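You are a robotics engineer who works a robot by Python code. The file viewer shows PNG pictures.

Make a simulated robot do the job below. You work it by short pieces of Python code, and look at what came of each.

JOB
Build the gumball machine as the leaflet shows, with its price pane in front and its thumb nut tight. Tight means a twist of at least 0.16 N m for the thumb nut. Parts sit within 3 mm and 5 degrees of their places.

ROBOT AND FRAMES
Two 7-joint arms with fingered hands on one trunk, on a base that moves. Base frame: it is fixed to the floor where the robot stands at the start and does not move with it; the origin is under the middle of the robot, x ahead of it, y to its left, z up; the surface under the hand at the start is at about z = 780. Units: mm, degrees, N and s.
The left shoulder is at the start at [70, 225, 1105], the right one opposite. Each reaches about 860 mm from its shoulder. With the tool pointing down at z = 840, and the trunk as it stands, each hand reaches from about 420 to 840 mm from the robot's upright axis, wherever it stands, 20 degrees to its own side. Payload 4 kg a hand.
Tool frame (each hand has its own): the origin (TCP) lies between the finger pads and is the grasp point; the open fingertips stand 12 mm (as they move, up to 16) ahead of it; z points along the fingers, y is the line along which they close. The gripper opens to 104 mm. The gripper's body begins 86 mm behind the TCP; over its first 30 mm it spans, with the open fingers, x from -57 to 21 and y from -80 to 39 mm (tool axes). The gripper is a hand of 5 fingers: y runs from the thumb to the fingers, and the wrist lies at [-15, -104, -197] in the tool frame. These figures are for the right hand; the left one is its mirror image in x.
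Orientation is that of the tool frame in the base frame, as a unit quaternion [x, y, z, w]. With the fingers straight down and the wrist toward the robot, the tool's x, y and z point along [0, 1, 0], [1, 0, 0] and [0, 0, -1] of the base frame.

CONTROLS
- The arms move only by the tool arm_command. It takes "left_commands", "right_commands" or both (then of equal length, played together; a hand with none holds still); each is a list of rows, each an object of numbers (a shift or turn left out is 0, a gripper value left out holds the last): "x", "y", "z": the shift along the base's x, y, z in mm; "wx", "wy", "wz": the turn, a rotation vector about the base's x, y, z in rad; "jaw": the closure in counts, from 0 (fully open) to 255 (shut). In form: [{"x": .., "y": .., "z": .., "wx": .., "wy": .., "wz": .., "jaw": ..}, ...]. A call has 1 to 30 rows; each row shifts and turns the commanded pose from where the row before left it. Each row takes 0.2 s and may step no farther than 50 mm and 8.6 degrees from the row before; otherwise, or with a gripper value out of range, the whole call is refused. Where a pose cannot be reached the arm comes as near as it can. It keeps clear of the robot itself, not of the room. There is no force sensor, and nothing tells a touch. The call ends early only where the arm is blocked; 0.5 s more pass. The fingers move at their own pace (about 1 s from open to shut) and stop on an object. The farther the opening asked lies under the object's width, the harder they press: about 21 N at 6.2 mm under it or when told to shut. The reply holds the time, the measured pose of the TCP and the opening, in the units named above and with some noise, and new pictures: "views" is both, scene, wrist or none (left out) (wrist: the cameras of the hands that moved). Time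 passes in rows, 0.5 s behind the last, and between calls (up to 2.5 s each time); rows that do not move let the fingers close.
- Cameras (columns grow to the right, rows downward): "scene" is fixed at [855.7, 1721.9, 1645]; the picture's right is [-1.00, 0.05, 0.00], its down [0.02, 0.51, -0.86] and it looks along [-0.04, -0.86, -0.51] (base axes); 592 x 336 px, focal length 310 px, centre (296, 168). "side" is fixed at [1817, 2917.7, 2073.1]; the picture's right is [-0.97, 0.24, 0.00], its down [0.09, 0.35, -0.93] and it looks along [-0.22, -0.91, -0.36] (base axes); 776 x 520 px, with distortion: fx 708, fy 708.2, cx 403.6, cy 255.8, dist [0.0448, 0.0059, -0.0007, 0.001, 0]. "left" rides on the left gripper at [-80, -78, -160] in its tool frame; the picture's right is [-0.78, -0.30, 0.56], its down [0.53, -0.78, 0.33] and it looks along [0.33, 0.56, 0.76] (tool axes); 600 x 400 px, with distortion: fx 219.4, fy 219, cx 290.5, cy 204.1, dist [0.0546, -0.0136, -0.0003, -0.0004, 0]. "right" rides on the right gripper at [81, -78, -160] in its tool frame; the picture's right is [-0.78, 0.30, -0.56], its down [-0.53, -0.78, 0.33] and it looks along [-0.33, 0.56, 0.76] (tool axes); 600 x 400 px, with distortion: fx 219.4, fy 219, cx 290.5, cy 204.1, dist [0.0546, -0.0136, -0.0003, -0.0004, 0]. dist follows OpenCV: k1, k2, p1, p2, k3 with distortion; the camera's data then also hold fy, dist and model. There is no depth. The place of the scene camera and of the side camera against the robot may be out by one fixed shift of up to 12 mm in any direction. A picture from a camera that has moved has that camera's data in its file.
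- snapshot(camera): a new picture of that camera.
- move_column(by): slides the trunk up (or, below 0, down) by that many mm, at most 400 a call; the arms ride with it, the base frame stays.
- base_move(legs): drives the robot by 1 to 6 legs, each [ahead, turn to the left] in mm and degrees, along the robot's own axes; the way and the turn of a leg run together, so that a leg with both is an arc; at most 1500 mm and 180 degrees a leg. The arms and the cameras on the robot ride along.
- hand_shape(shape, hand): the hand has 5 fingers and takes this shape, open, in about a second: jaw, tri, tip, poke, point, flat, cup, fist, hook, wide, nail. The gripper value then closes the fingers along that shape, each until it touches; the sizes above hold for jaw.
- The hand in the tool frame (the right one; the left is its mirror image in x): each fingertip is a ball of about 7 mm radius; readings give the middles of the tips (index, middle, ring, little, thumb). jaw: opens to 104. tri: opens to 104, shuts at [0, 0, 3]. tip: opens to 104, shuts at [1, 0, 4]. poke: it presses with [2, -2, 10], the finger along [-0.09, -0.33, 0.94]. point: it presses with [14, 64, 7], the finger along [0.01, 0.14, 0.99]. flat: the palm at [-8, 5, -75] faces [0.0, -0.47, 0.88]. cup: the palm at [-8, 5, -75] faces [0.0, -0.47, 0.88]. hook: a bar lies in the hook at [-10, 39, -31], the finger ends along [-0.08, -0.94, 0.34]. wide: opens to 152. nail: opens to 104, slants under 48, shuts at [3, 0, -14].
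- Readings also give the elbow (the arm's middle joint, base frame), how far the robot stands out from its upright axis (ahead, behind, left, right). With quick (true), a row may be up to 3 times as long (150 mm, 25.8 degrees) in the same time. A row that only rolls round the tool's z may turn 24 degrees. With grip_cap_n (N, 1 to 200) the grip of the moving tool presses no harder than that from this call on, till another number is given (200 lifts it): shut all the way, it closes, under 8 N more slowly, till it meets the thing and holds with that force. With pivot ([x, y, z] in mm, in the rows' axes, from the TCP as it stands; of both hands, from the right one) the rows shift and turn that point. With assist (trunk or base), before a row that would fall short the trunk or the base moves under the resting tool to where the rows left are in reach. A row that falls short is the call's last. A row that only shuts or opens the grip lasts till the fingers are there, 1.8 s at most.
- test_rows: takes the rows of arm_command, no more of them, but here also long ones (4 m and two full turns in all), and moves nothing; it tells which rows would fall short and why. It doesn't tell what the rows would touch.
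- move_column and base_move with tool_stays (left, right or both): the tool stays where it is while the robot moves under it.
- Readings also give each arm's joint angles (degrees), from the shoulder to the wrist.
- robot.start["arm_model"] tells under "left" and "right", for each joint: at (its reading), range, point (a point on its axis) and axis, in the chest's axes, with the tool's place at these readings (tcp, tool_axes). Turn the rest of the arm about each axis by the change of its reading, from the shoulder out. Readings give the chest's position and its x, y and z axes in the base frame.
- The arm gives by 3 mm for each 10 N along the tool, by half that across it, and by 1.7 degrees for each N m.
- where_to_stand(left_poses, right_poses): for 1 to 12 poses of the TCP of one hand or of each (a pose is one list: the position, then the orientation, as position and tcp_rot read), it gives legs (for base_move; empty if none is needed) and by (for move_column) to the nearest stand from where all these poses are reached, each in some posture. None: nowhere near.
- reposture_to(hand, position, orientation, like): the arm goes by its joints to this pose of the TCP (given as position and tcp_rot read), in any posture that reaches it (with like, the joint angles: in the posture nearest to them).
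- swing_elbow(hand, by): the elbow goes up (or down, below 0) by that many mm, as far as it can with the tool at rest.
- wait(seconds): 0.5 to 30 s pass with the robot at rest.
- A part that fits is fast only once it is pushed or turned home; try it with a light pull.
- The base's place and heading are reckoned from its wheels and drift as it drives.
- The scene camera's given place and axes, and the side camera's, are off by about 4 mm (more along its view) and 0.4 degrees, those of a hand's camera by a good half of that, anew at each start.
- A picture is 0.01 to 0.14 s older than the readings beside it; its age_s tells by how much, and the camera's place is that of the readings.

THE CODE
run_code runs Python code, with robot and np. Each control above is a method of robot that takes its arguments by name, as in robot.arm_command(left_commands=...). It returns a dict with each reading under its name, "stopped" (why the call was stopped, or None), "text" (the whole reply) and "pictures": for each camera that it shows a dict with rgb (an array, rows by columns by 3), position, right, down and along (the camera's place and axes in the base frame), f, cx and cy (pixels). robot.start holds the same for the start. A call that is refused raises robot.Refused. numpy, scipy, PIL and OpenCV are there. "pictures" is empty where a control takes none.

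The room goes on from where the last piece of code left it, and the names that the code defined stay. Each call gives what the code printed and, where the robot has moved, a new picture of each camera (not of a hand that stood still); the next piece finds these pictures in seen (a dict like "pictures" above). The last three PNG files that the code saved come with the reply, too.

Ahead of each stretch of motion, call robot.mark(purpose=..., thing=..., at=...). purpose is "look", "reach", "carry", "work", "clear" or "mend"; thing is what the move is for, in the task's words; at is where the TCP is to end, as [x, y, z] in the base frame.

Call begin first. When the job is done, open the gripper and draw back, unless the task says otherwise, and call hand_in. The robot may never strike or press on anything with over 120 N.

Request:
begin()

```text
The code runs in /workdir/runs/start0.
time_s: 0.0
left_position: [377.1, 417.2, 1097.7]
left_tcp_rot: [0.707, 0.707, 0.0, 0.0]
left_gripper_width: 103.8
left_shape: jaw
left_fingertips: [[-6.3, 58.0, 3.0], [11.1, 60.0, 3.9], [27.4, 60.6, -0.2], [43.4, 57.1, -19.6], [-0.3, -58.8, 1.3]]
left_joint angles: [46.7, 113.3, -19.5, 122.0, 105.6, -70.8, 23.3]
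left_elbow: [-11.1, 531.6, 1201.9]
right_position: [434.6, 74.6, 1106.1]
right_tcp_rot: [0.707, 0.707, 0.0, 0.0]
right_gripper_width: 103.7
right_shape: jaw
right_fingertips: [[6.5, 58.4, 3.4], [-10.8, 59.0, 3.8], [-28.3, 59.5, 0.2], [-43.2, 56.6, -19.3], [0.3, -59.2, 1.8]]
right_joint angles: [115.8, 6.9, -78.4, 102.1, -99.0, 102.2, -86.8]
right_elbow: [363.3, -242.6, 1251.7]
trunk travel left (down, up): [-600.0, 340.0]
robot x, y, heading: [0.0, 3.1, 0.1]
stands out: [511.0, 270.0, 606.0, 308.0]
chest position: [-0.2, -0.4, 1105.0]
chest axes: [[1.0, 0.0, -0.0001], [0.0, 1.0, -0.0002], [0.0001, 0.0002, 1.0]]
at 0 s; pictures: scene, right, left, side
```

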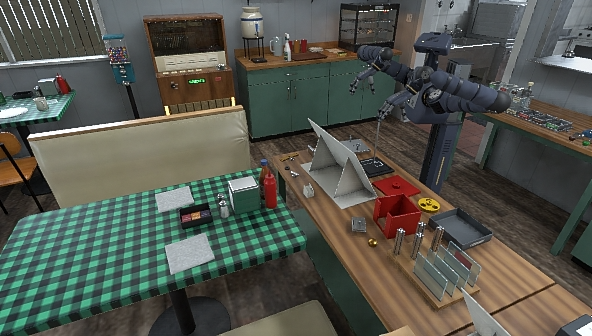

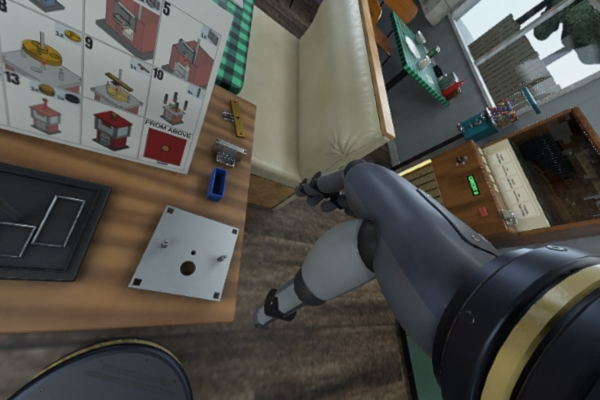

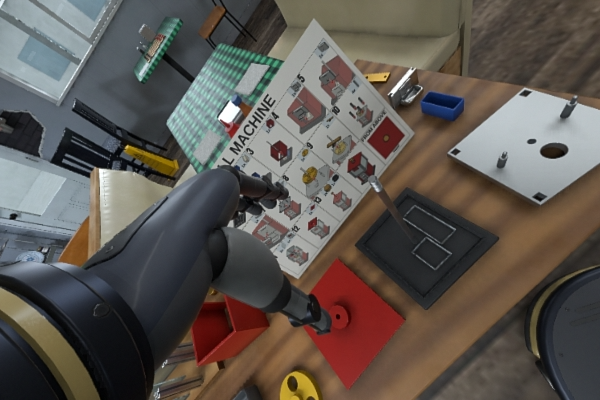

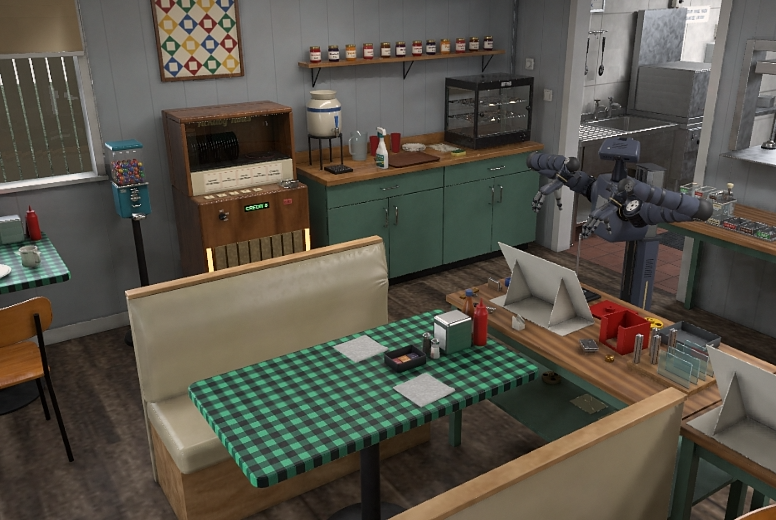

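```python
import numpy as np, cv2, json
from PIL import Image
print(robot.start.keys())
for k,v in robot.start.items():
    if k not in('pictures',): print(k, v if k!='text' else '')
for c,p in robot.start['pictures'].items():
    print(c,{k:(v if k!='rgb' else v.shape) for k,v in p.items()})
def save(img,name,crop=None,s=2):
    if crop: img=img[crop[1]:crop[3],crop[0]:crop[2]]
    im=cv2.resize(np.ascontiguousarray(img),None,fx=s,fy=s,interpolation=cv2.INTER_CUBIC)
    Image.fromarray(im).save(name)
P=robot.start['pictures']
save(P['scene']['rgb'],'a.png',(260,100,592,336),4)
save(P['left']['rgb'],'b.png',(180,0,600,400),3)
save(P['right']['rgb'],'c.png',(0,0,300,340),4)
```

```text
dict_keys(['stopped', 'text', 'time_s', 'left_position', 'left_tcp_rot', 'left_gripper_width', 'left_shape', 'left_fingertips', 'left_joint angles', 'left_elbow', 'right_position', 'right_tcp_rot', 'right_gripper_width', 'right_shape', 'right_fingertips', 'right_joint angles', 'right_elbow', 'trunk travel left (down, up)', 'robot x, y, heading', 'stands out', 'chest position', 'chest axes', 'pictures', 'arm_model'])
stopped None
text 
time_s 0.0
left_position [377.1, 417.2, 1097.7]
left_tcp_rot [0.707, 0.707, 0.0, 0.0]
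left_gripper_width 103.8
left_shape jaw
left_fingertips [[-6.3, 58.0, 3.0], [11.1, 60.0, 3.9], [27.4, 60.6, -0.2], [43.4, 57.1, -19.6], [-0.3, -58.8, 1.3]]
left_joint angles [46.7, 113.3, -19.5, 122.0, 105.6, -70.8, 23.3]
left_elbow [-11.1, 531.6, 1201.9]
right_position [434.6, 74.6, 1106.1]
right_tcp_rot [0.707, 0.707, 0.0, 0.0]
right_gripper_width 103.7
right_shape jaw
right_fingertips [[6.5, 58.4, 3.4], [-10.8, 59.0, 3.8], [-28.3, 59.5, 0.2], [-43.2, 56.6, -19.3], [0.3, -59.2, 1.8]]
right_joint angles [115.8, 6.9, -78.4, 102.1, -99.0, 102.2, -86.8]
right_elbow [363.3, -242.6, 1251.7]
trunk travel left (down, up) [-600.0, 340.0]
robot x, y, heading [0.0, 3.1, 0.1]
stands out [511.0, 270.0, 606.0, 308.0]
chest position [-0.2, -0.4, 1105.0]
chest axes [[1.0, 0.0, -0.0001], [0.0, 1.0, -0.0002], [0.0001, 0.0002, 1.0]]
arm_model {'left': {'at': [46.7, 113.3, -19.5, 121.98, 105.63, -70.84, 23.34], 'range': [[-66.0, 170.0], [-23.0, 147.0], [-147.0, 147.0], [2.0, 144.0], [-164.0, 164.0], [-115.0, 115.0], [-172.0, 172.0]], 'point': [[69.9, 154.8, 0.1], [69.9, 224.8, 0.1], [41.4, 315.7, 27.0], [-7.8, 530.5, 99.2], [84.9, 510.3, 134.6], [272.5, 431.4, 189.4], [305.6, 431.4, 145.5]], 'axis': [[0.0, -1.0, -0.0002], [0.6857, -0.0002, 0.7279], [0.2879, -0.9184, -0.2714], [0.4012, 0.373, -0.8366], [-0.8901, 0.3744, -0.26], [-0.3164, -0.918, -0.239], [-0.602, -0.0004, 0.7985]], 'slides': [False, False, False, False, False, False, False], 'tcp': [377.0, 416.5, -7.8], 'tool_axes': [[0.0001, 1.0, 0.0006], [1.0, -0.0001, 0.0003], [0.0003, 0.0006, -1.0]]}, 'right': {'at': [115.77, 6.87, -78.39, 102.14, -98.95, 102.21, -86.81], 'range': [[-66.0, 170.0], [-23.0, 147.0], [-147.0, 147.0], [2.0, 144.0], [-164.0, 164.0], [-115.0, 115.0], [-172.0, 172.0]], 'point': [[69.9, -155.2, 0.0], [69.9, -225.2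, 0.0], [158.4, -237.1, 42.8], [365.2, -245.3, 147.1], [365.9, -146.7, 170.1], [330.0, 59.0, 198.9], [363.1, 59.0, 154.9]], 'axis': [[0.0, -1.0, -0.0002], [0.4349, 0.0002, -0.9005], [0.894, -0.1197, 0.4317], [-0.4477, -0.2, 0.8716], [-0.1704, 0.9759, 0.1364], [-0.7975, -0.0552, -0.6009], [0.6018, 0.0, -0.7987]], 'slides': [False, False, False, False, False, False, False], 'tcp': [434.4, 74.0, 1.6], 'tool_axes': [[0.0004, 1.0, 0.0003], [1.0, -0.0004, -0.0001], [-0.0001, 0.0003, -1.0]]}}
scene {'position': array([ 855.7, 1721.9, 1645. ]), 'right': array([-0.9989,  0.0462,  0.    ]), 'down': array([ 0.0237,  0.5131, -0.858 ]), 'along': array([-0.0396, -0.8571, -0.5136]), 'f': 310.3, 'cx': 296.0, 'cy': 168.0, 'age_s': 0.022, 'rgb': (336, 592, 3)}
right {'position': array([ 357.2,  154.9, 1265. ]), 'right': array([ 0.2952, -0.776 ,  0.5575]), 'down': array([-0.7776, -0.5342, -0.3316]), 'along': array([ 0.5551, -0.3356, -0.7611]), 'f': 219.4, 'cx': 290.5, 'cy': 204.1, 'fy': 219.0, 'dist': array([ 0.0546, -0.0136, -0.0003, -0.0004,  0.    ]), 'model': 'radial', 'age_s': 0.037, 'rgb': (400, 600, 3)}
left {'position': array([ 298.5,  336.7, 1255.7]), 'right': array([-0.2965, -0.776 , -0.5567]), 'down': array([-0.777 ,  0.5349, -0.3319]), 'along': array([ 0.5553,  0.3342, -0.7615]), 'f': 219.4, 'cx': 290.5, 'cy': 204.1, 'fy': 219.0, 'dist': array([ 0.0546, -0.0136, -0.0003, -0.0004,  0.    ]), 'model': 'radial', 'age_s': 0.041, 'rgb': (400, 600, 3)}
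side {'position': array([1817. , 2917.7, 2073.1]), 'right': array([-0.9709,  0.2396,  0.    ]), 'down': array([ 0.0852,  0.3455, -0.9346]), 'along': array([-0.2239, -0.9073, -0.3558]), 'f': 708.0, 'cx': 403.6, 'cy': 255.8, 'fy': 708.2, 'dist': array([ 0.0448,  0.0059, -0.0007,  0.001 ,  0.    ]), 'model': 'radial', 'age_s': 0.036, 'rgb': (520, 776, 3)}
at 0 s; pictures: a.png, b.png, c.png
```

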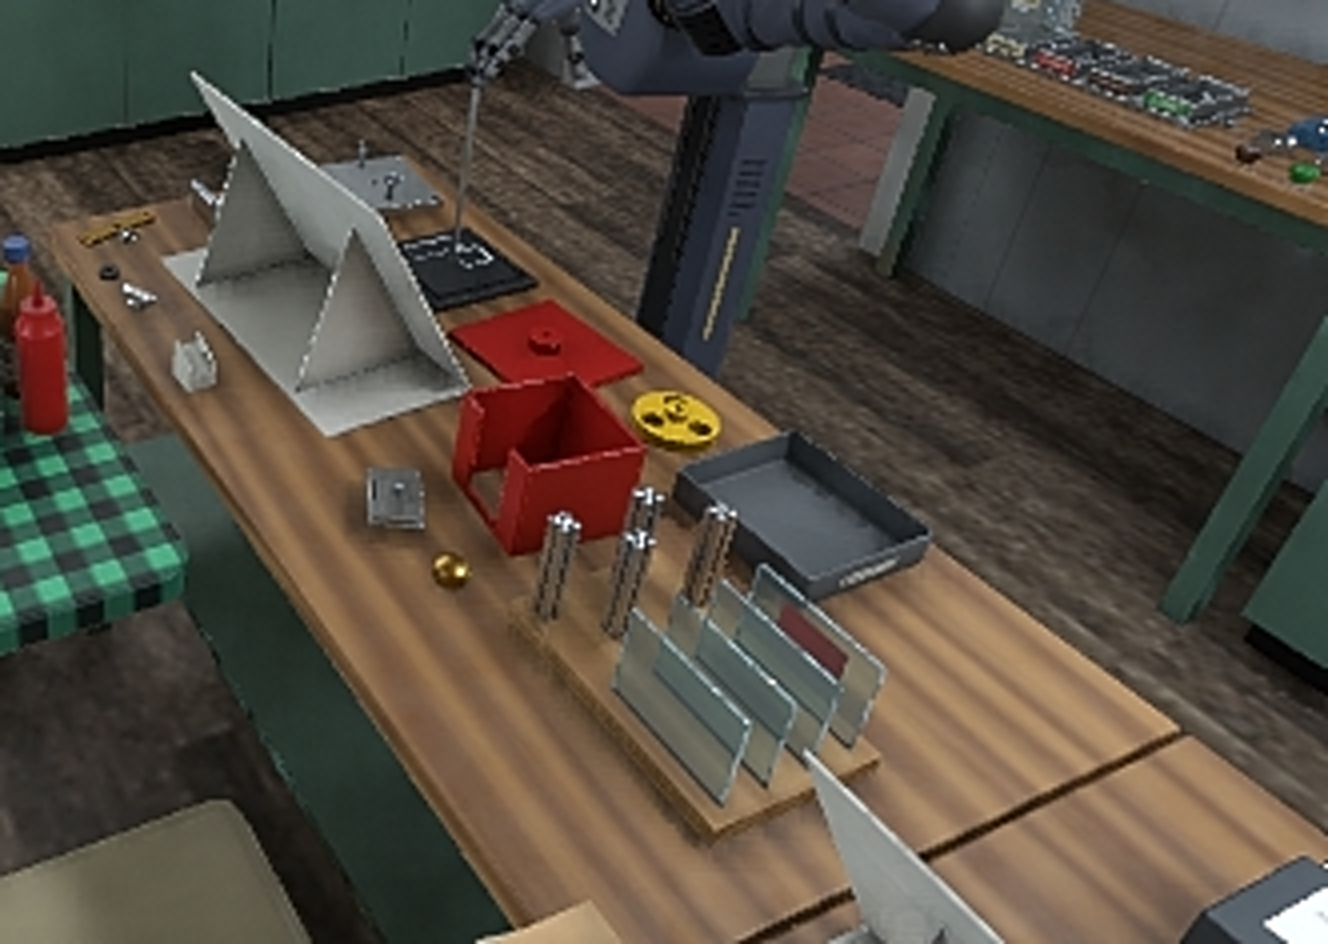

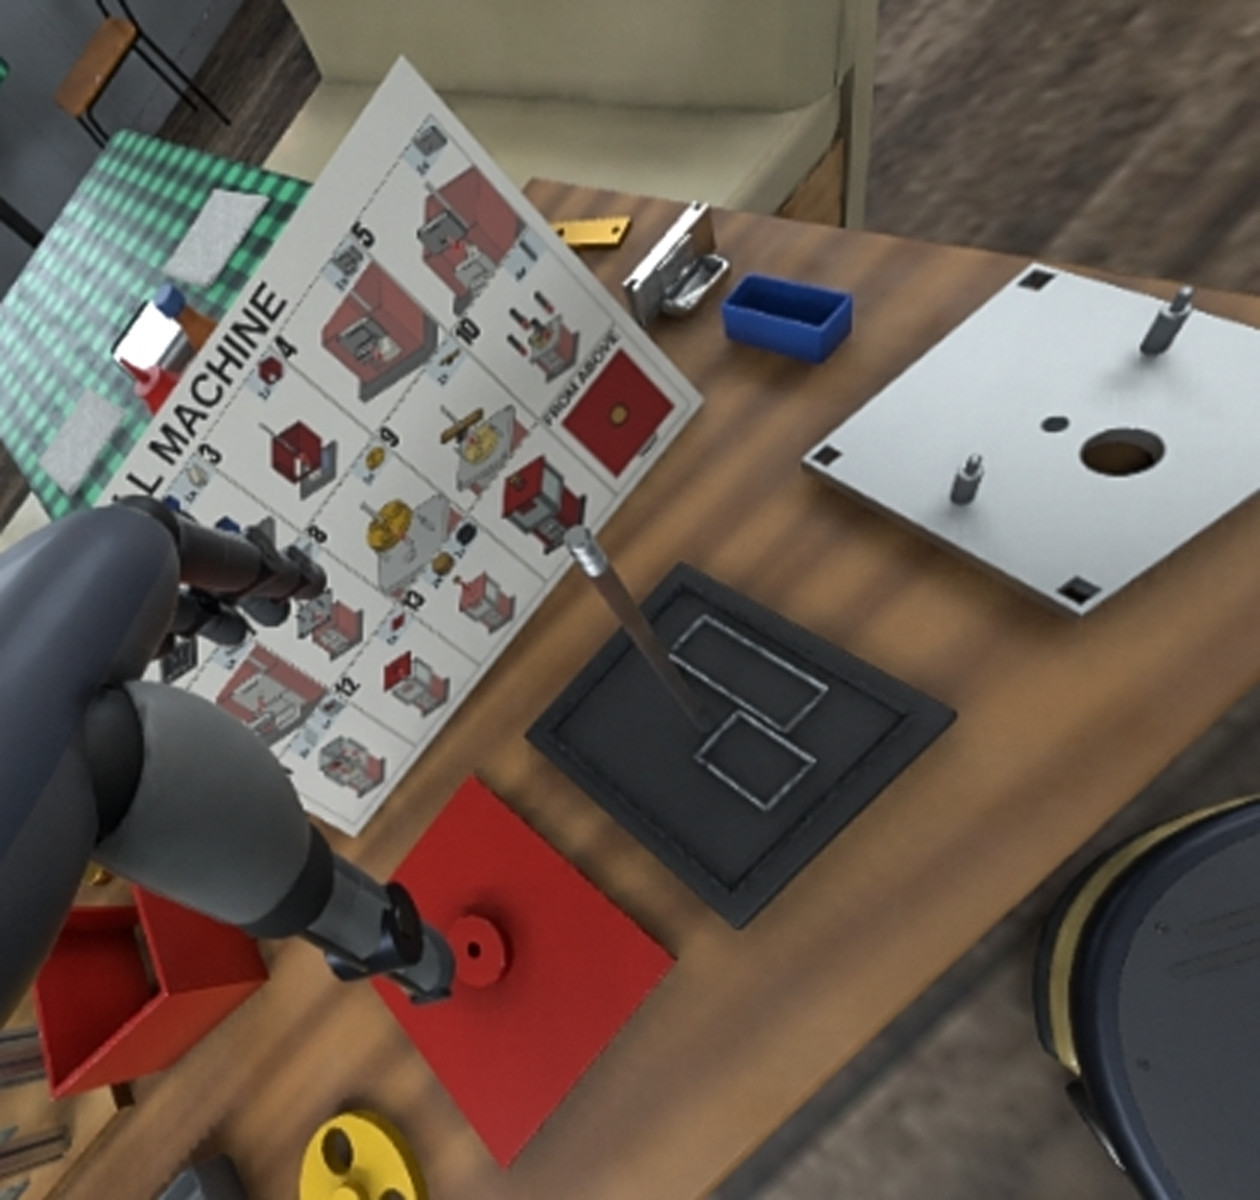

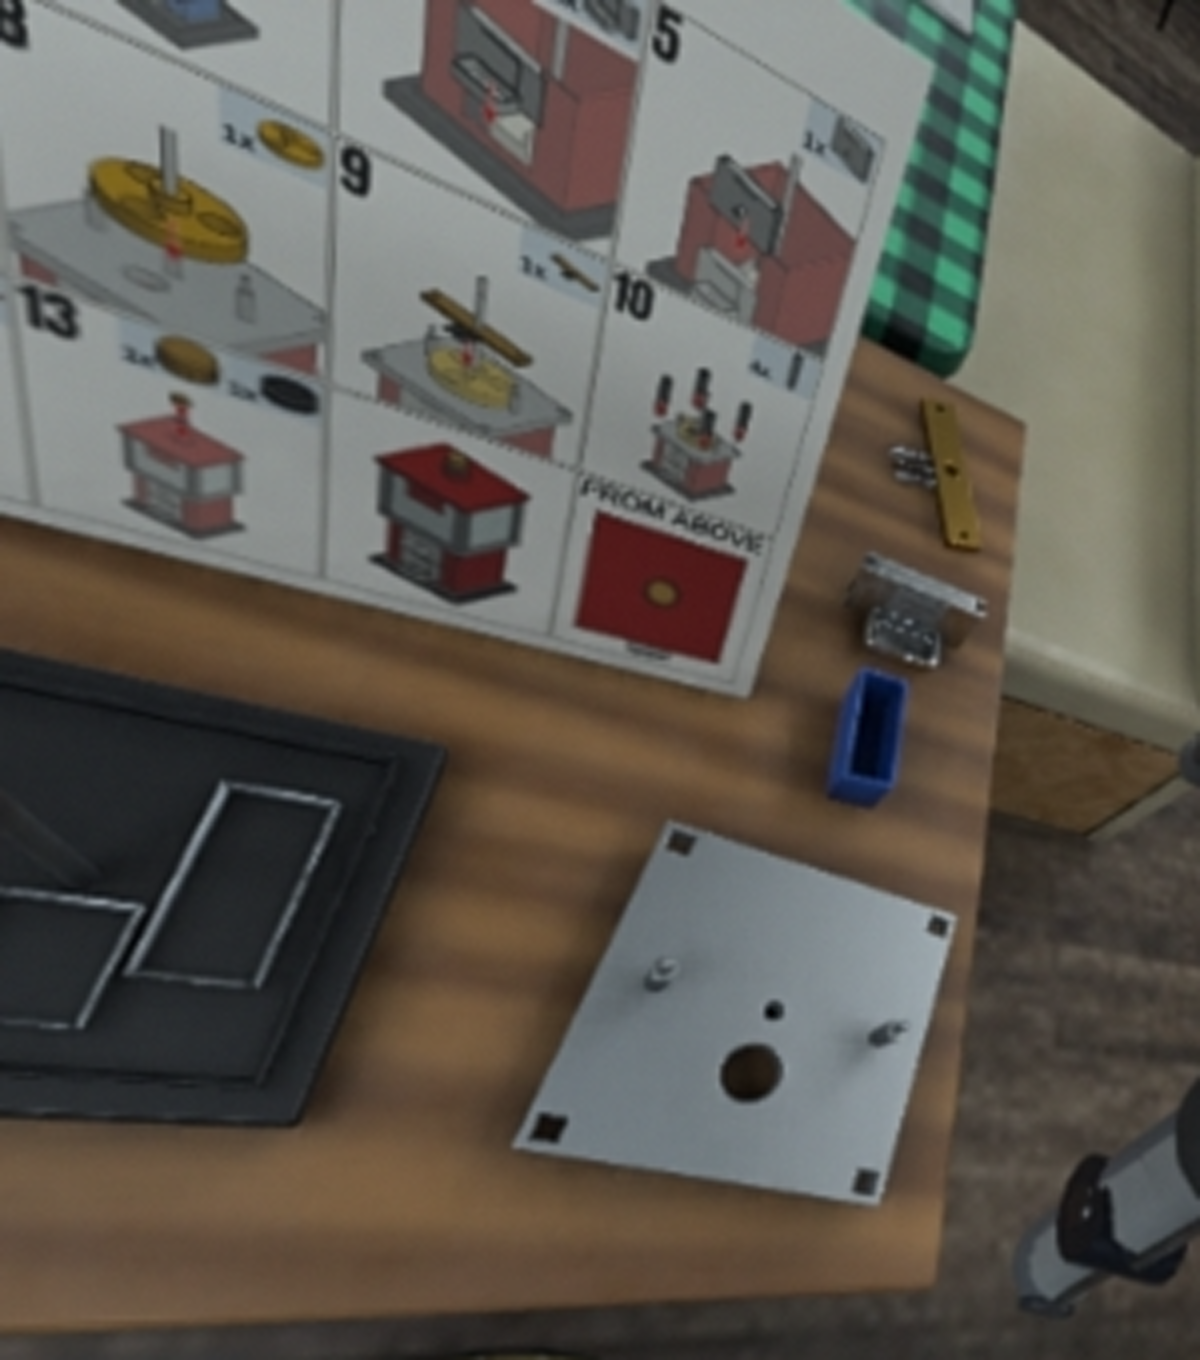

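```python
from scipy.spatial.transform import Rotation as Rot
def camK(p):
    return np.array([[p['f'],0,p['cx']],[0,p.get('fy',p['f']),p['cy']],[0,0,1.]]), np.array(p.get('dist',np.zeros(5)),float)
def camR(p): return np.array([p['right'],p['down'],p['along']],float) # base->cam
def ray(p,u,v):
    K,d=camK(p)
    n=cv2.undistortPointsIter(np.array([[[u,v]]],float),K,d,None,None,(cv2.TERM_CRITERIA_COUNT|cv2.TERM_CRITERIA_EPS,50,1e-9))[0,0]
    r=camR(p).T@np.array([n[0],n[1],1.]); return np.array(p['position'],float), r/np.linalg.norm(r)
def onz(p,u,v,z):
    o,r=ray(p,u,v); return o+r*(z-o[2])/r[2]
def proj(p,X):
    X=np.atleast_2d(np.array(X,float)); K,d=camK(p)
    Xc=(X-np.array(p['position']))@camR(p).T
    uv,_=cv2.projectPoints(Xc,np.zeros(3),np.zeros(3),K,d); return uv[:,0,:]
def tri(*obs):
    A=np.zeros((3,3));b=np.zeros(3);rs=[]
    for p,u,v in obs:
        o,r=ray(p,u,v);M=np.eye(3)-np.outer(r,r);A+=M;b+=M@o;rs.append((o,r))
    X=np.linalg.solve(A,b)
    return X,[round(float(np.linalg.norm(np.cross(X-o,r))),1) for o,r in rs]
np.set_printoptions(precision=1,suppress=True,linewidth=150)
P0=robot.start['pictures']
L,R,S,D=P0['left'],P0['right'],P0['scene'],P0['side']
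# base plate corners
print(tri((L,180+683/3,563/3),(R,445/4,748/4)))
print(tri((L,180+957/3,713/3),(R,298/4,1122/4)))
print('deck',tri((L,180+803/3,460/3),(R,670/4,822/4)),tri((L,180+1083/3,612/3),(R,515/4,1146/4)),tri((L,180+1030/3,265/3),(R,956/4,915/4)))
print('leaflet BR',tri((L,180+703/3,402/3),(R,748/4,697/4)))
print('leaflet TR',tri((L,180+402/3,57/3),(R,935/4,65/4),(S,260+193/4,100+73/4)))
print('leaflet BL',tri((L,180+357/3,835/3),(S,260+468/4,100+388/4)))
print('rod top',tri((L,180+580/3,537/3),(S,260+473/4,100+85/4)))
for n,(u,v) in dict(lid=(545,345),wheel=(677,420),tray=(800,520),housing=(550,520),coin=(397,505),ball=(450,575),rackA=(510,625),rackB=(712,838),rackC=(878,765),white=(195,375),crank=(138,297),nut=(110,272),bar=(118,228),benchFL=(1182,733),benchFar=(52,228)).items():
    print(n,onz(S,260+u/4,100+v/4,785))
save(D['rgb'],'a.png',(430,220,776,450),4)
```

```text
(array([510.2, 284.9, 783.4]), [2.3, 2.3])
(array([360.8, 229.9, 780.8]), [1.9, 1.9])
deck (array([527.8, 194. , 788.4]), [1.7, 1.7]) (array([377.9, 163.5, 793.1]), [1.3, 1.3]) (array([561.4,  44.4, 786.8]), [1.1, 1.1])
leaflet BR (array([621. , 204.1, 768.4]), [1.8, 1.8])
leaflet TR (array([ 728.4,  261.2, 1056.5]), [7.9, 6.8, 3.0])
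leaflet BL (array([436.6, 585.3, 800.4]), [5.7, 5.7])
rod top (array([ 398.1,  335.9, 1071. ]), [5.7, 5.7])
lid [305.4 483.9 785. ]
wheel [205.4 638.3 785. ]
tray [149.1 805.2 785. ]
housing [401.7 793.6 785. ]
coin [551.3 764.1 785. ]
ball [522.6 865.  785. ]
rackA [484.  930.1 785. ]
rackB [ 393.9 1149.8  785. ]
rackC [ 230.7 1091.8  785. ]
white [740.  526.9 785. ]
crank [800.1 349.8 785. ]
nut [835.2 284.6 785. ]
bar [821.  162.3 785. ]
benchFL [ -39.3 1073.1  785. ]
benchFar [915.5 157.9 785. ]
at 0 s; pictures: a.png
```

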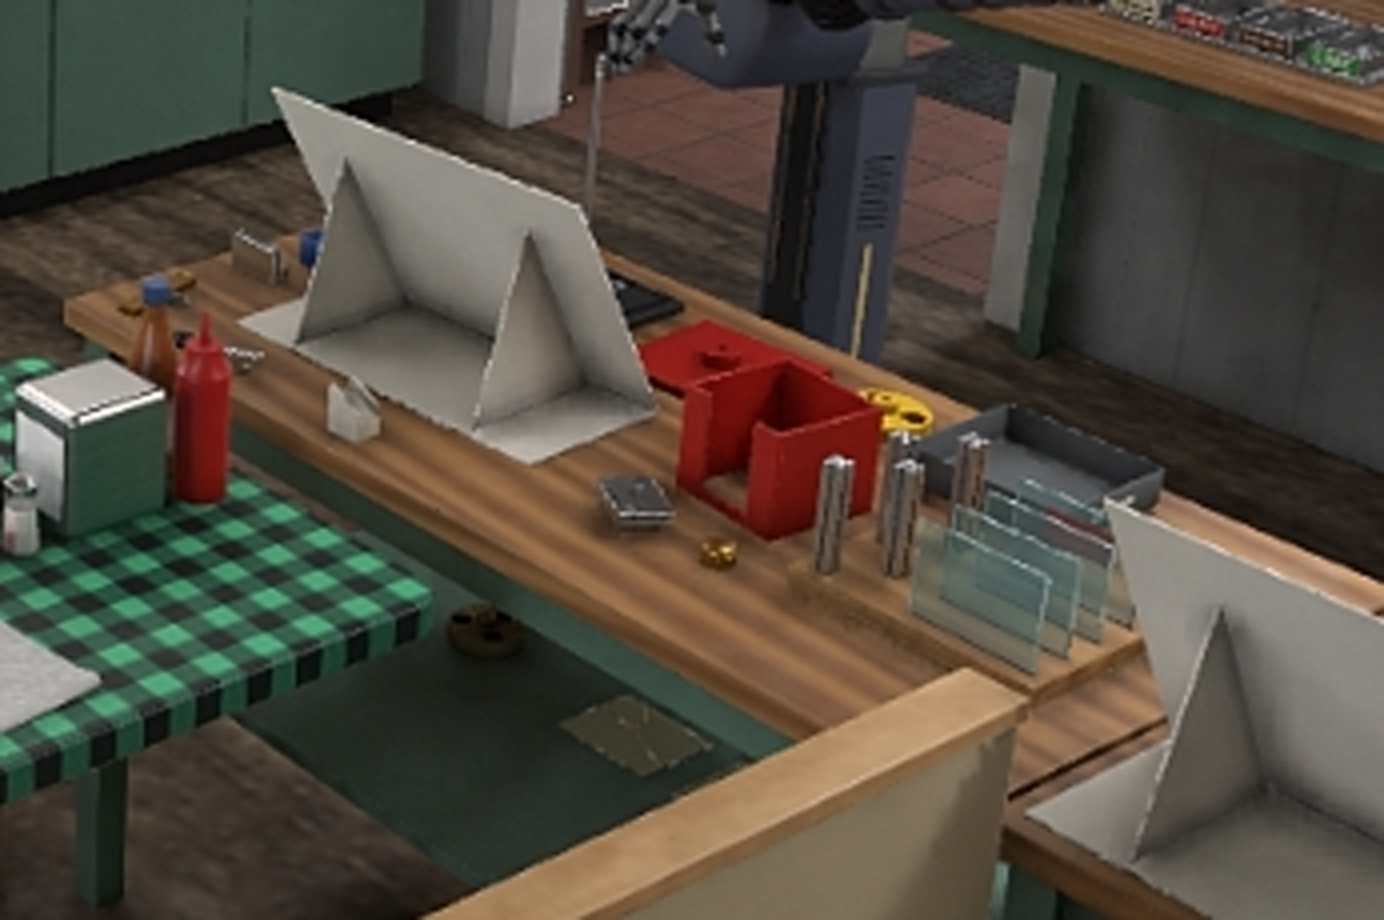

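```python
def snap(c,n=1):
    ps=[robot.snapshot(camera=c)['pictures'][c] for _ in range(n)]
    p=dict(ps[-1]); p['rgb']=np.mean([q['rgb'] for q in ps],0).round().astype(np.uint8)
    for k in('position','right','down','along'): p[k]=np.mean([q[k] for q in ps],0)
    return p
def planeview(p,O,ex,ey,w,h,s,interp=cv2.INTER_CUBIC):
    # O top-left, ex right, ey down ; s px per mm
    a,b=np.meshgrid(np.arange(int(w*s))/s,np.arange(int(h*s))/s)
    X=np.array(O,float)+a[...,None]*np.array(ex,float)+b[...,None]*np.array(ey,float)
    Xc=(X-p['position'])@camR(p).T
    K,d=camK(p); z=np.maximum(Xc[...,2],1e-3)
    x=Xc[...,0]/z;y=Xc[...,1]/z;r2=x*x+y*y;k=1+d[0]*r2+d[1]*r2*r2+d[4]*r2**3
    xd=x*k+2*d[2]*x*y+d[3]*(r2+2*x*x); yd=y*k+d[2]*(r2+2*y*y)+2*d[3]*x*y
    u=K[0,0]*xd+K[0,2];v=K[1,1]*yd+K[1,2]
    bad=(Xc[...,2]<1)|(r2>3.6); u[bad]=-10;v[bad]=-10
    return cv2.remap(p['rgb'],u.astype(np.float32),v.astype(np.float32),interp)
def topview(p,x0,x1,y0,y1,z,s,grid=50):
    im=planeview(p,[x1,y1,z],[0,-1,0],[-1,0,0],y1-y0,x1-x0,s).copy()
    if grid:
        for x in np.arange(np.ceil(x0/grid)*grid,x1,grid):
            v=int(round((x1-x)*s)); cv2.line(im,(0,v),(8,v),(0,255,255),1); cv2.putText(im,str(int(x)),(10,v+4),0,0.4,(0,255,255),1)
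            for y in np.arange(np.ceil(y0/grid)*grid,y1,grid):
                cv2.drawMarker(im,(int(round((y1-y)*s)),v),(0,255,255),cv2.MARKER_CROSS,5,1)
        for y in np.arange(np.ceil(y0/grid)*grid,y1,grid):
            u=int(round((y1-y)*s)); cv2.putText(im,str(int(y)),(u-12,12),0,0.4,(0,255,255),1)
    return im
def put(im,name): Image.fromarray(im).save(name)
import time
t=time.time()
L=snap('left',6);R=snap('right',6);S=snap('scene',6);D=snap('side',6)
print(time.time()-t, robot.snapshot(camera='left')['time_s'])
L0,R0,S0,D0=L,R,S,D
put(topview(S,-100,1000,-100,1400,780,1,100),'a.png')
put(np.hstack([topview(L,100,900,-100,900,780,1,100),topview(R,100,900,-100,500,780,1,100)]),'b.png')
```

```text
Traceback (most recent call last):
  File "code3", line 32, in <module>
    print(time.time()-t, robot.snapshot(camera='left')['time_s'])
                         ~~~~~~~~~~~~~~~~~~~~~~~~~~~~~^^^^^^^^^^
KeyError: 'time_s'
at 0 s; pictures: none, as the robot has not moved
```

```python
print(robot.snapshot(camera='left').keys())
L0,R0,S0,D0=L,R,S,D
put(topview(S,-100,1000,-100,1400,780,1,100),'a.png')
put(np.hstack([topview(L,100,900,-100,900,780,1,100),topview(R,100,900,-100,500,780,1,100)]),'b.png')
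print(L['position'],L['along'],P0['left']['position'])
```

```text
dict_keys(['stopped', 'text', 'taken', 'pictures'])
[ 298.5  336.7 1255.7] [ 0.6  0.3 -0.8] [ 298.5  336.7 1255.7]
at 0 s; pictures: a.png, b.png
```

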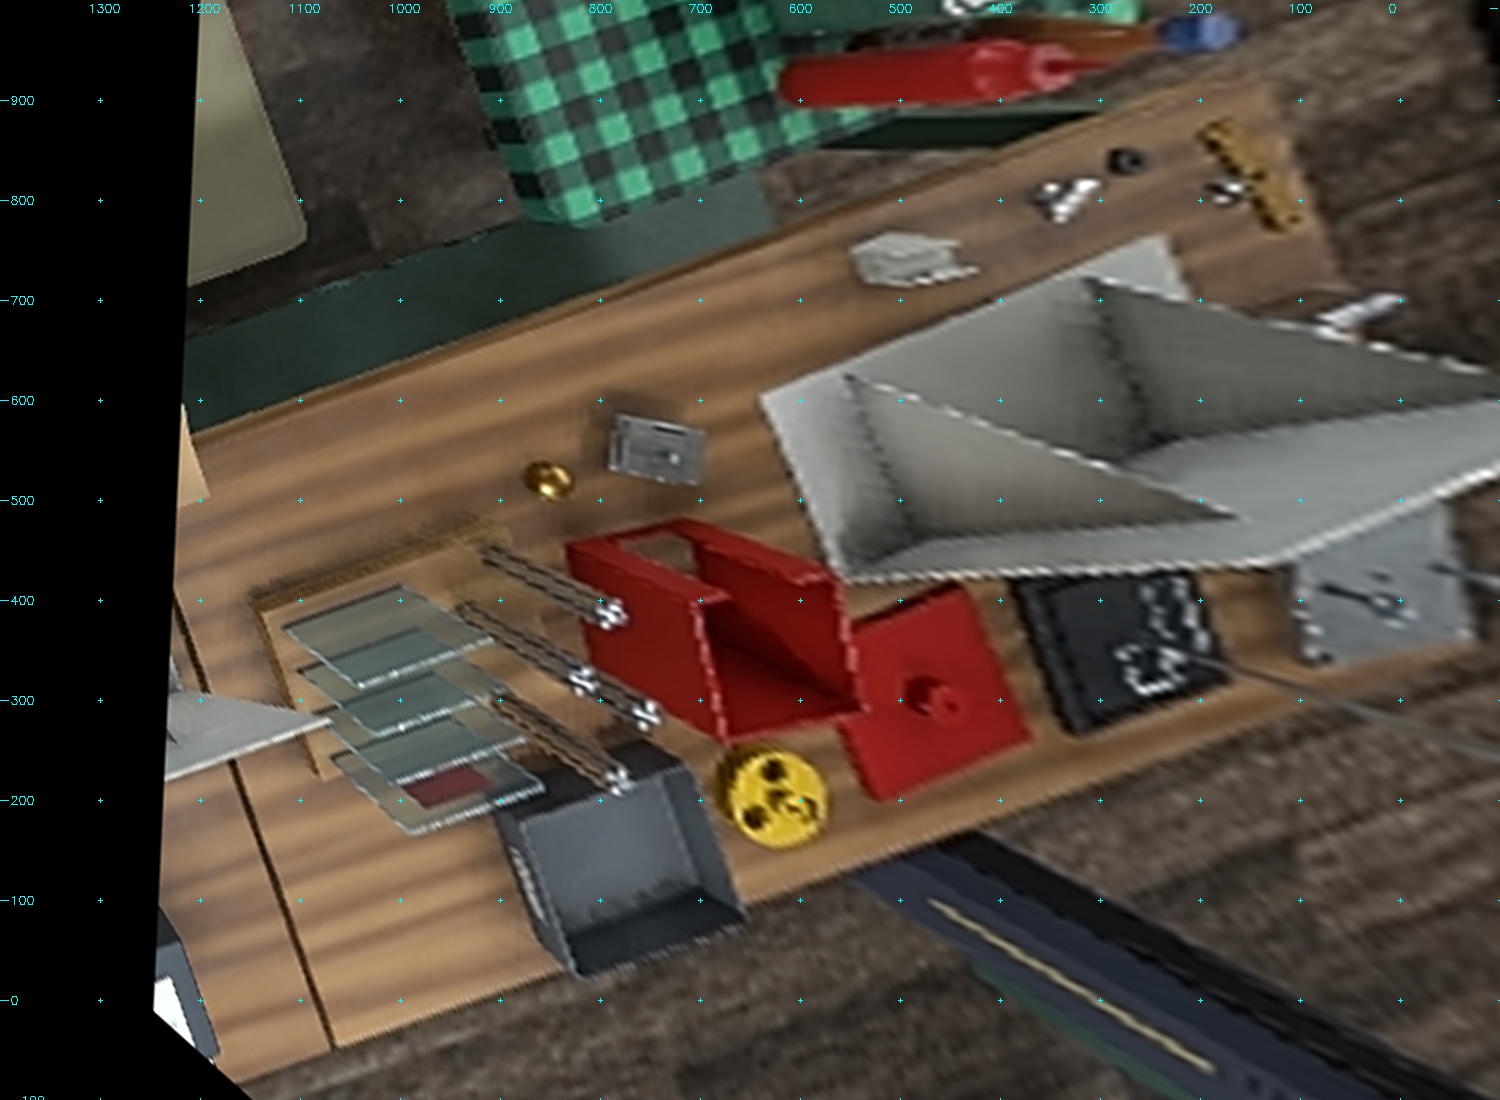

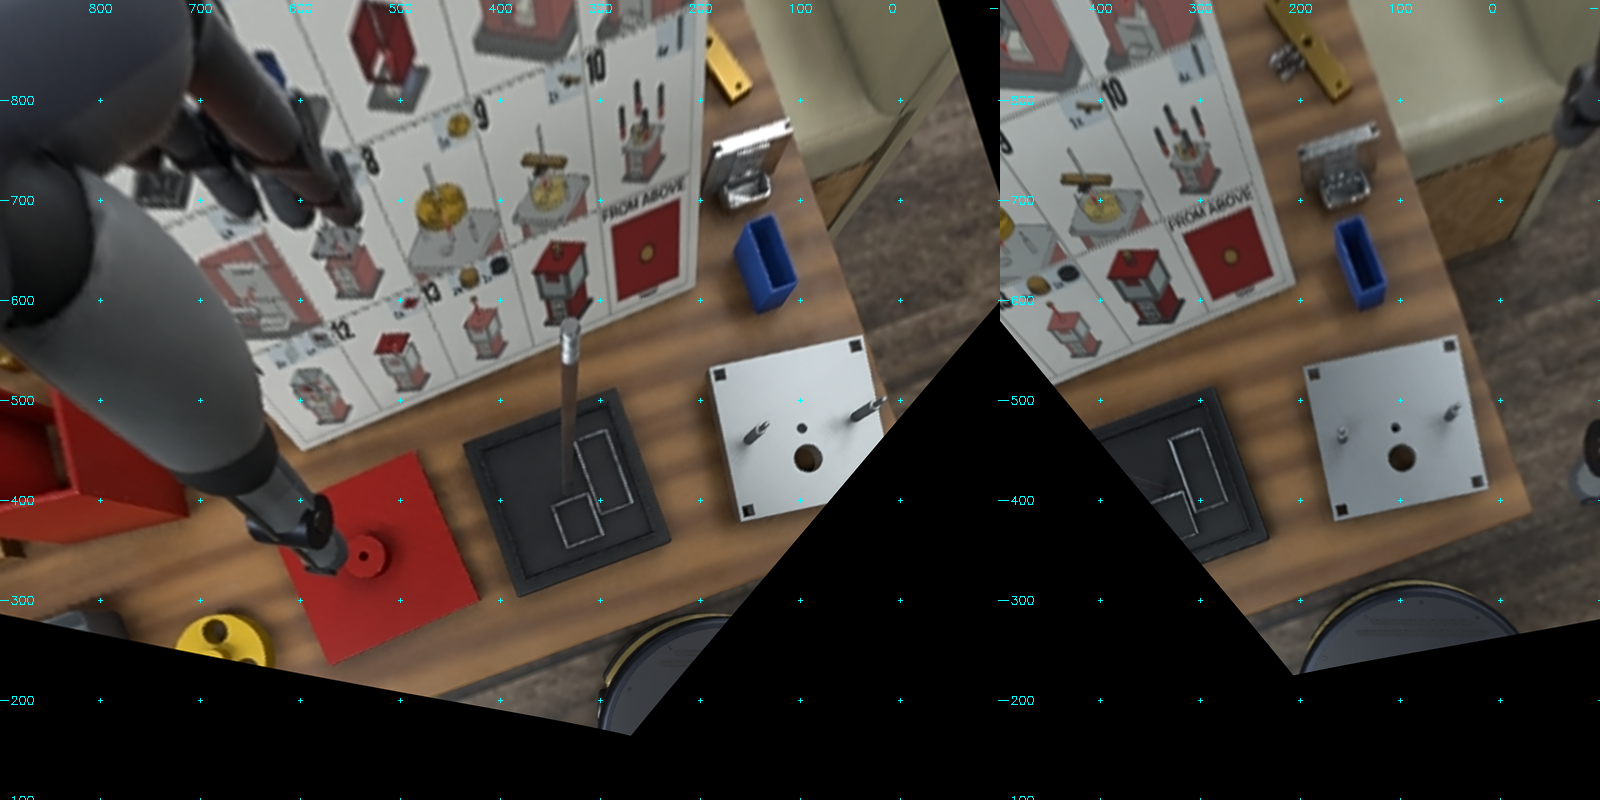

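```python
BR=onz(L,180+703/3,402/3,781);BL=onz(L,180+357/3,835/3,781)
print(BR,BL,np.linalg.norm(BR-BL))
TR,_=tri((L,180+402/3,57/3),(R,935/4,65/4));print(TR,_)
ex=(BR-BL)/np.linalg.norm(BR-BL); up=TR-BR; print(up@ex,np.linalg.norm(up)); up-=ex*(up@ex); H=np.linalg.norm(up); up/=H; print(up,H)
W=np.linalg.norm(BR-BL)
put(planeview(L,BL+up*(H+5)-ex*5,ex,-up,W+10,H+10,3.5),'a.png')
put(planeview(R,BL+up*(H+5)-ex*5,ex,-up,W+10,H+10,3.5),'b.png')
```

```text
[610.7 207.2 781. ] [448.1 593.8 781. ] 419.30078905635975
[ 762.3  263.2 1038.5] [1.4, 1.4]
7.191744400491592 304.0196337524358
[0.5 0.2 0.8] 303.9345596003245
at 0 s; pictures: a.png, b.png
```

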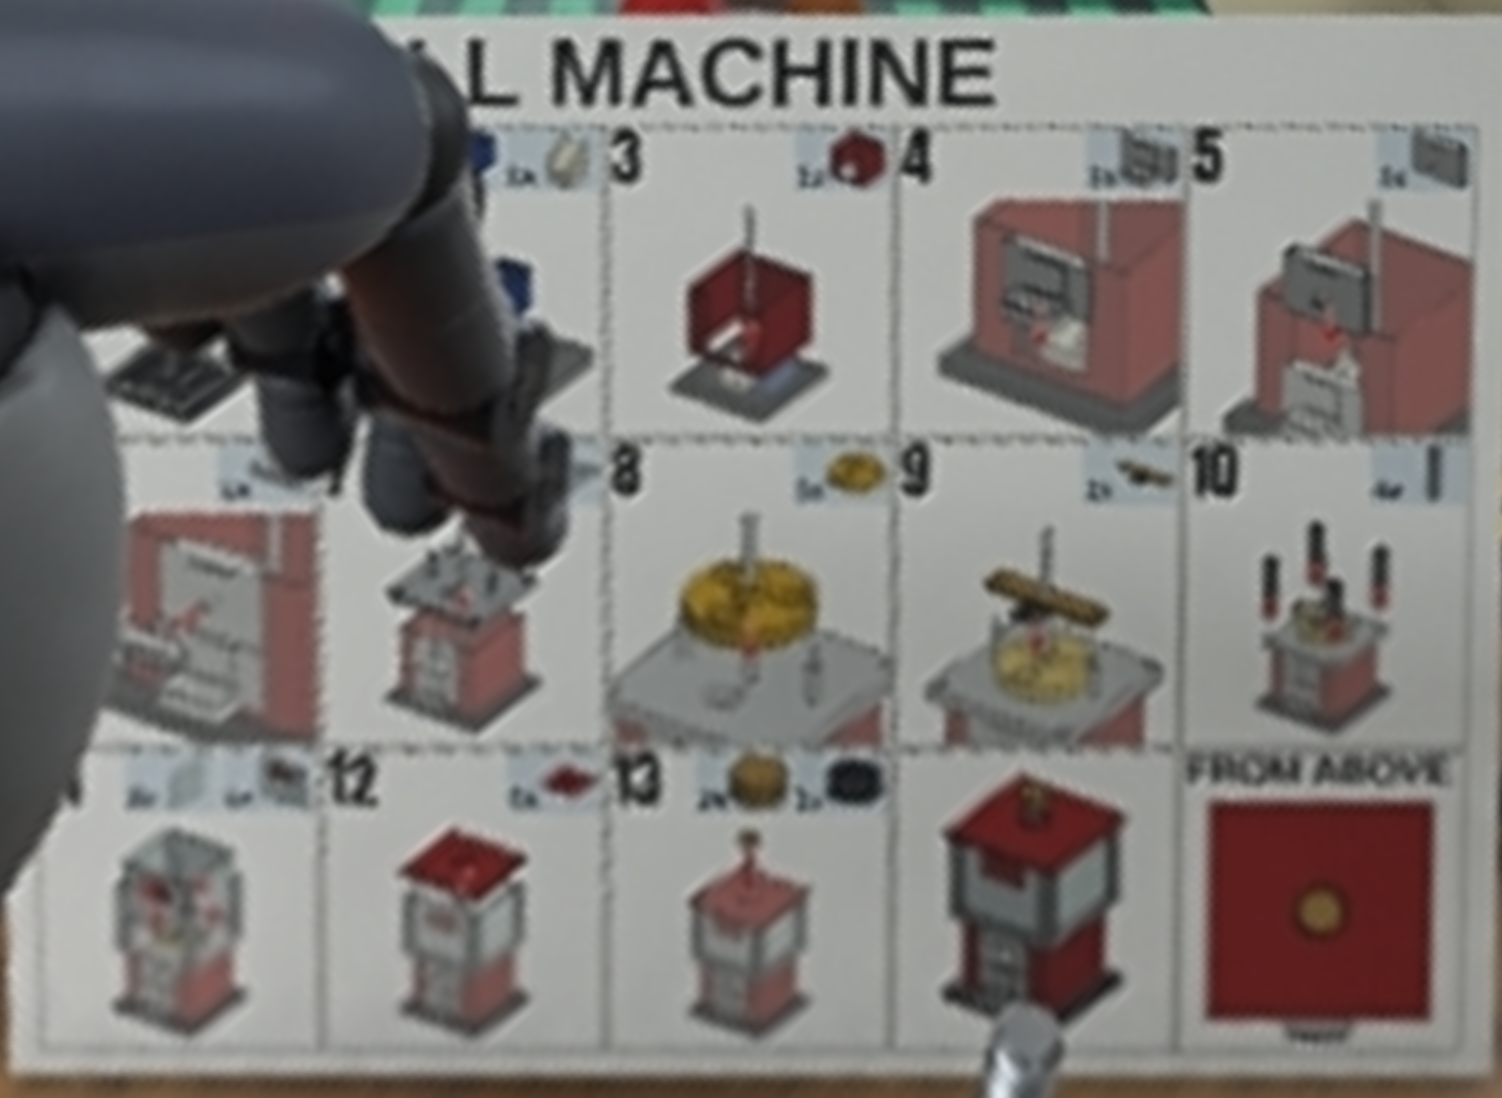

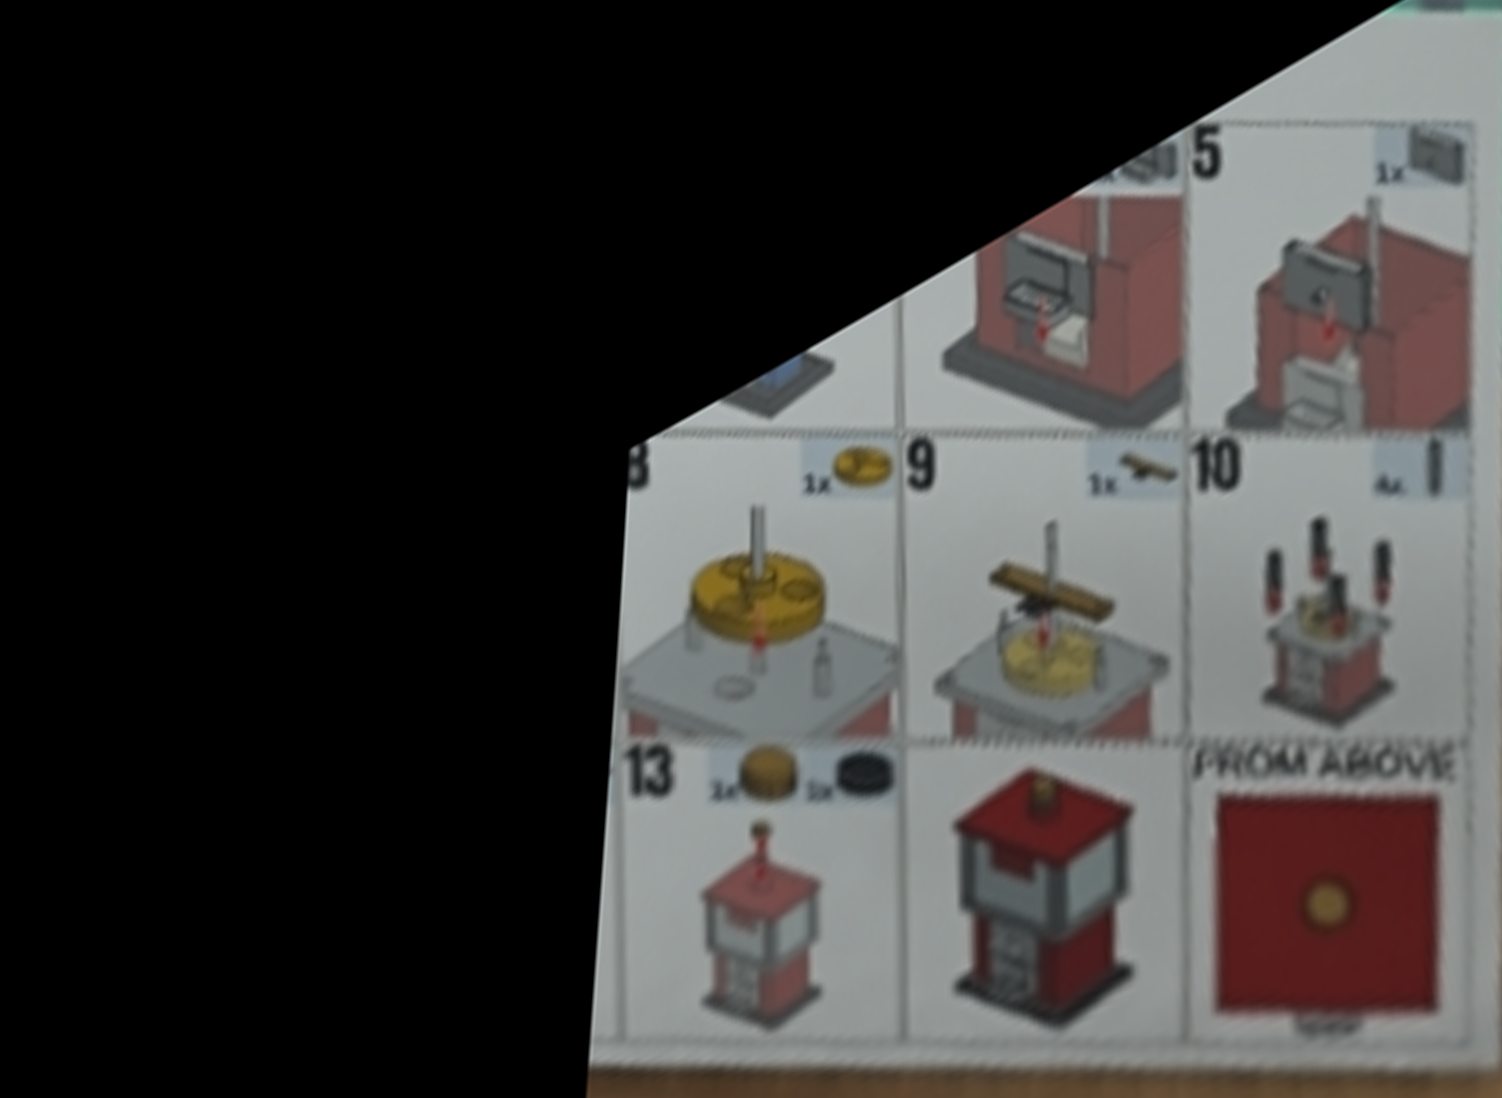

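```python
print([a for a in dir(robot) if not a.startswith('_')])
AM=robot.start['arm_model']
def fk_all(hand,q):
    m=AM[hand]; Rm=np.eye(3); t=np.zeros(3); pts=[];axs=[]
    for i in range(7):
        a=np.array(m['axis'][i]);a=a/np.linalg.norm(a);p=np.array(m['point'][i])
        pts.append(Rm@p+t);axs.append(Rm@a)
        Ri=Rot.from_rotvec(a*np.radians(q[i]-m['at'][i])).as_matrix()
        t=Rm@(p-Ri@p)+t; Rm=Rm@Ri
    return Rm@np.array(m['tcp'])+t, Rm@np.array(m['tool_axes']).T, np.array(pts), np.array(axs)
print(fk_all('left',AM['left']['at'])[1])
for q in ([0,0,0,2,0,0,0],[0,0,0,90,0,0,0],[90,0,0,2,0,0,0]):
    for h in('left','right'):
        p,Rm,pts,axs=fk_all(h,q); print(h,q,p,pts[3],pts[5],np.linalg.norm(pts[5]-pts[1]))
save(R0['rgb'],'a.png',None,2.5)
save(S0['rgb'],'b.png',None,2.5)
save(D0['rgb'],'c.png',None,2)
```

```text
['Refused', 'start']
[[ 0.  1.  0.]
 [ 1. -0.  0.]
 [ 0.  0. -1.]]
left [0, 0, 0, 2, 0, 0, 0] [  53.2  210.  -861.9] [  89.9  224.9 -329.9] [  80.7  224.9 -640.5] 640.659361068654
right [0, 0, 0, 2, 0, 0, 0] [  53.2 -210.1 -862. ] [  90.  -225.2 -329.9] [  80.8 -225.1 -640.5] 640.548329264349
left [0, 0, 0, 90, 0, 0, 0] [ 620.3  209.8 -385.2] [  89.9  224.9 -329.9] [ 399.9  224.8 -349.9] 481.0451274993317
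right [0, 0, 0, 90, 0, 0, 0] [ 620.4 -210.2 -385.3] [  90.  -225.2 -329.9] [ 400.  -225.1 -350. ] 481.10590042739153
left [90, 0, 0, 2, 0, 0, 0] [931.9 209.8 -16.6] [399.9 224.8  20.1] [710.5 224.8  11. ] 640.6593610686542
right [90, 0, 0, 2, 0, 0, 0] [ 931.9 -210.2  -16.7] [ 399.8 -225.2   20.1] [ 710.4 -225.2   10.8] 640.5483292643491
at 0 s; pictures: a.png, b.png, c.png
```

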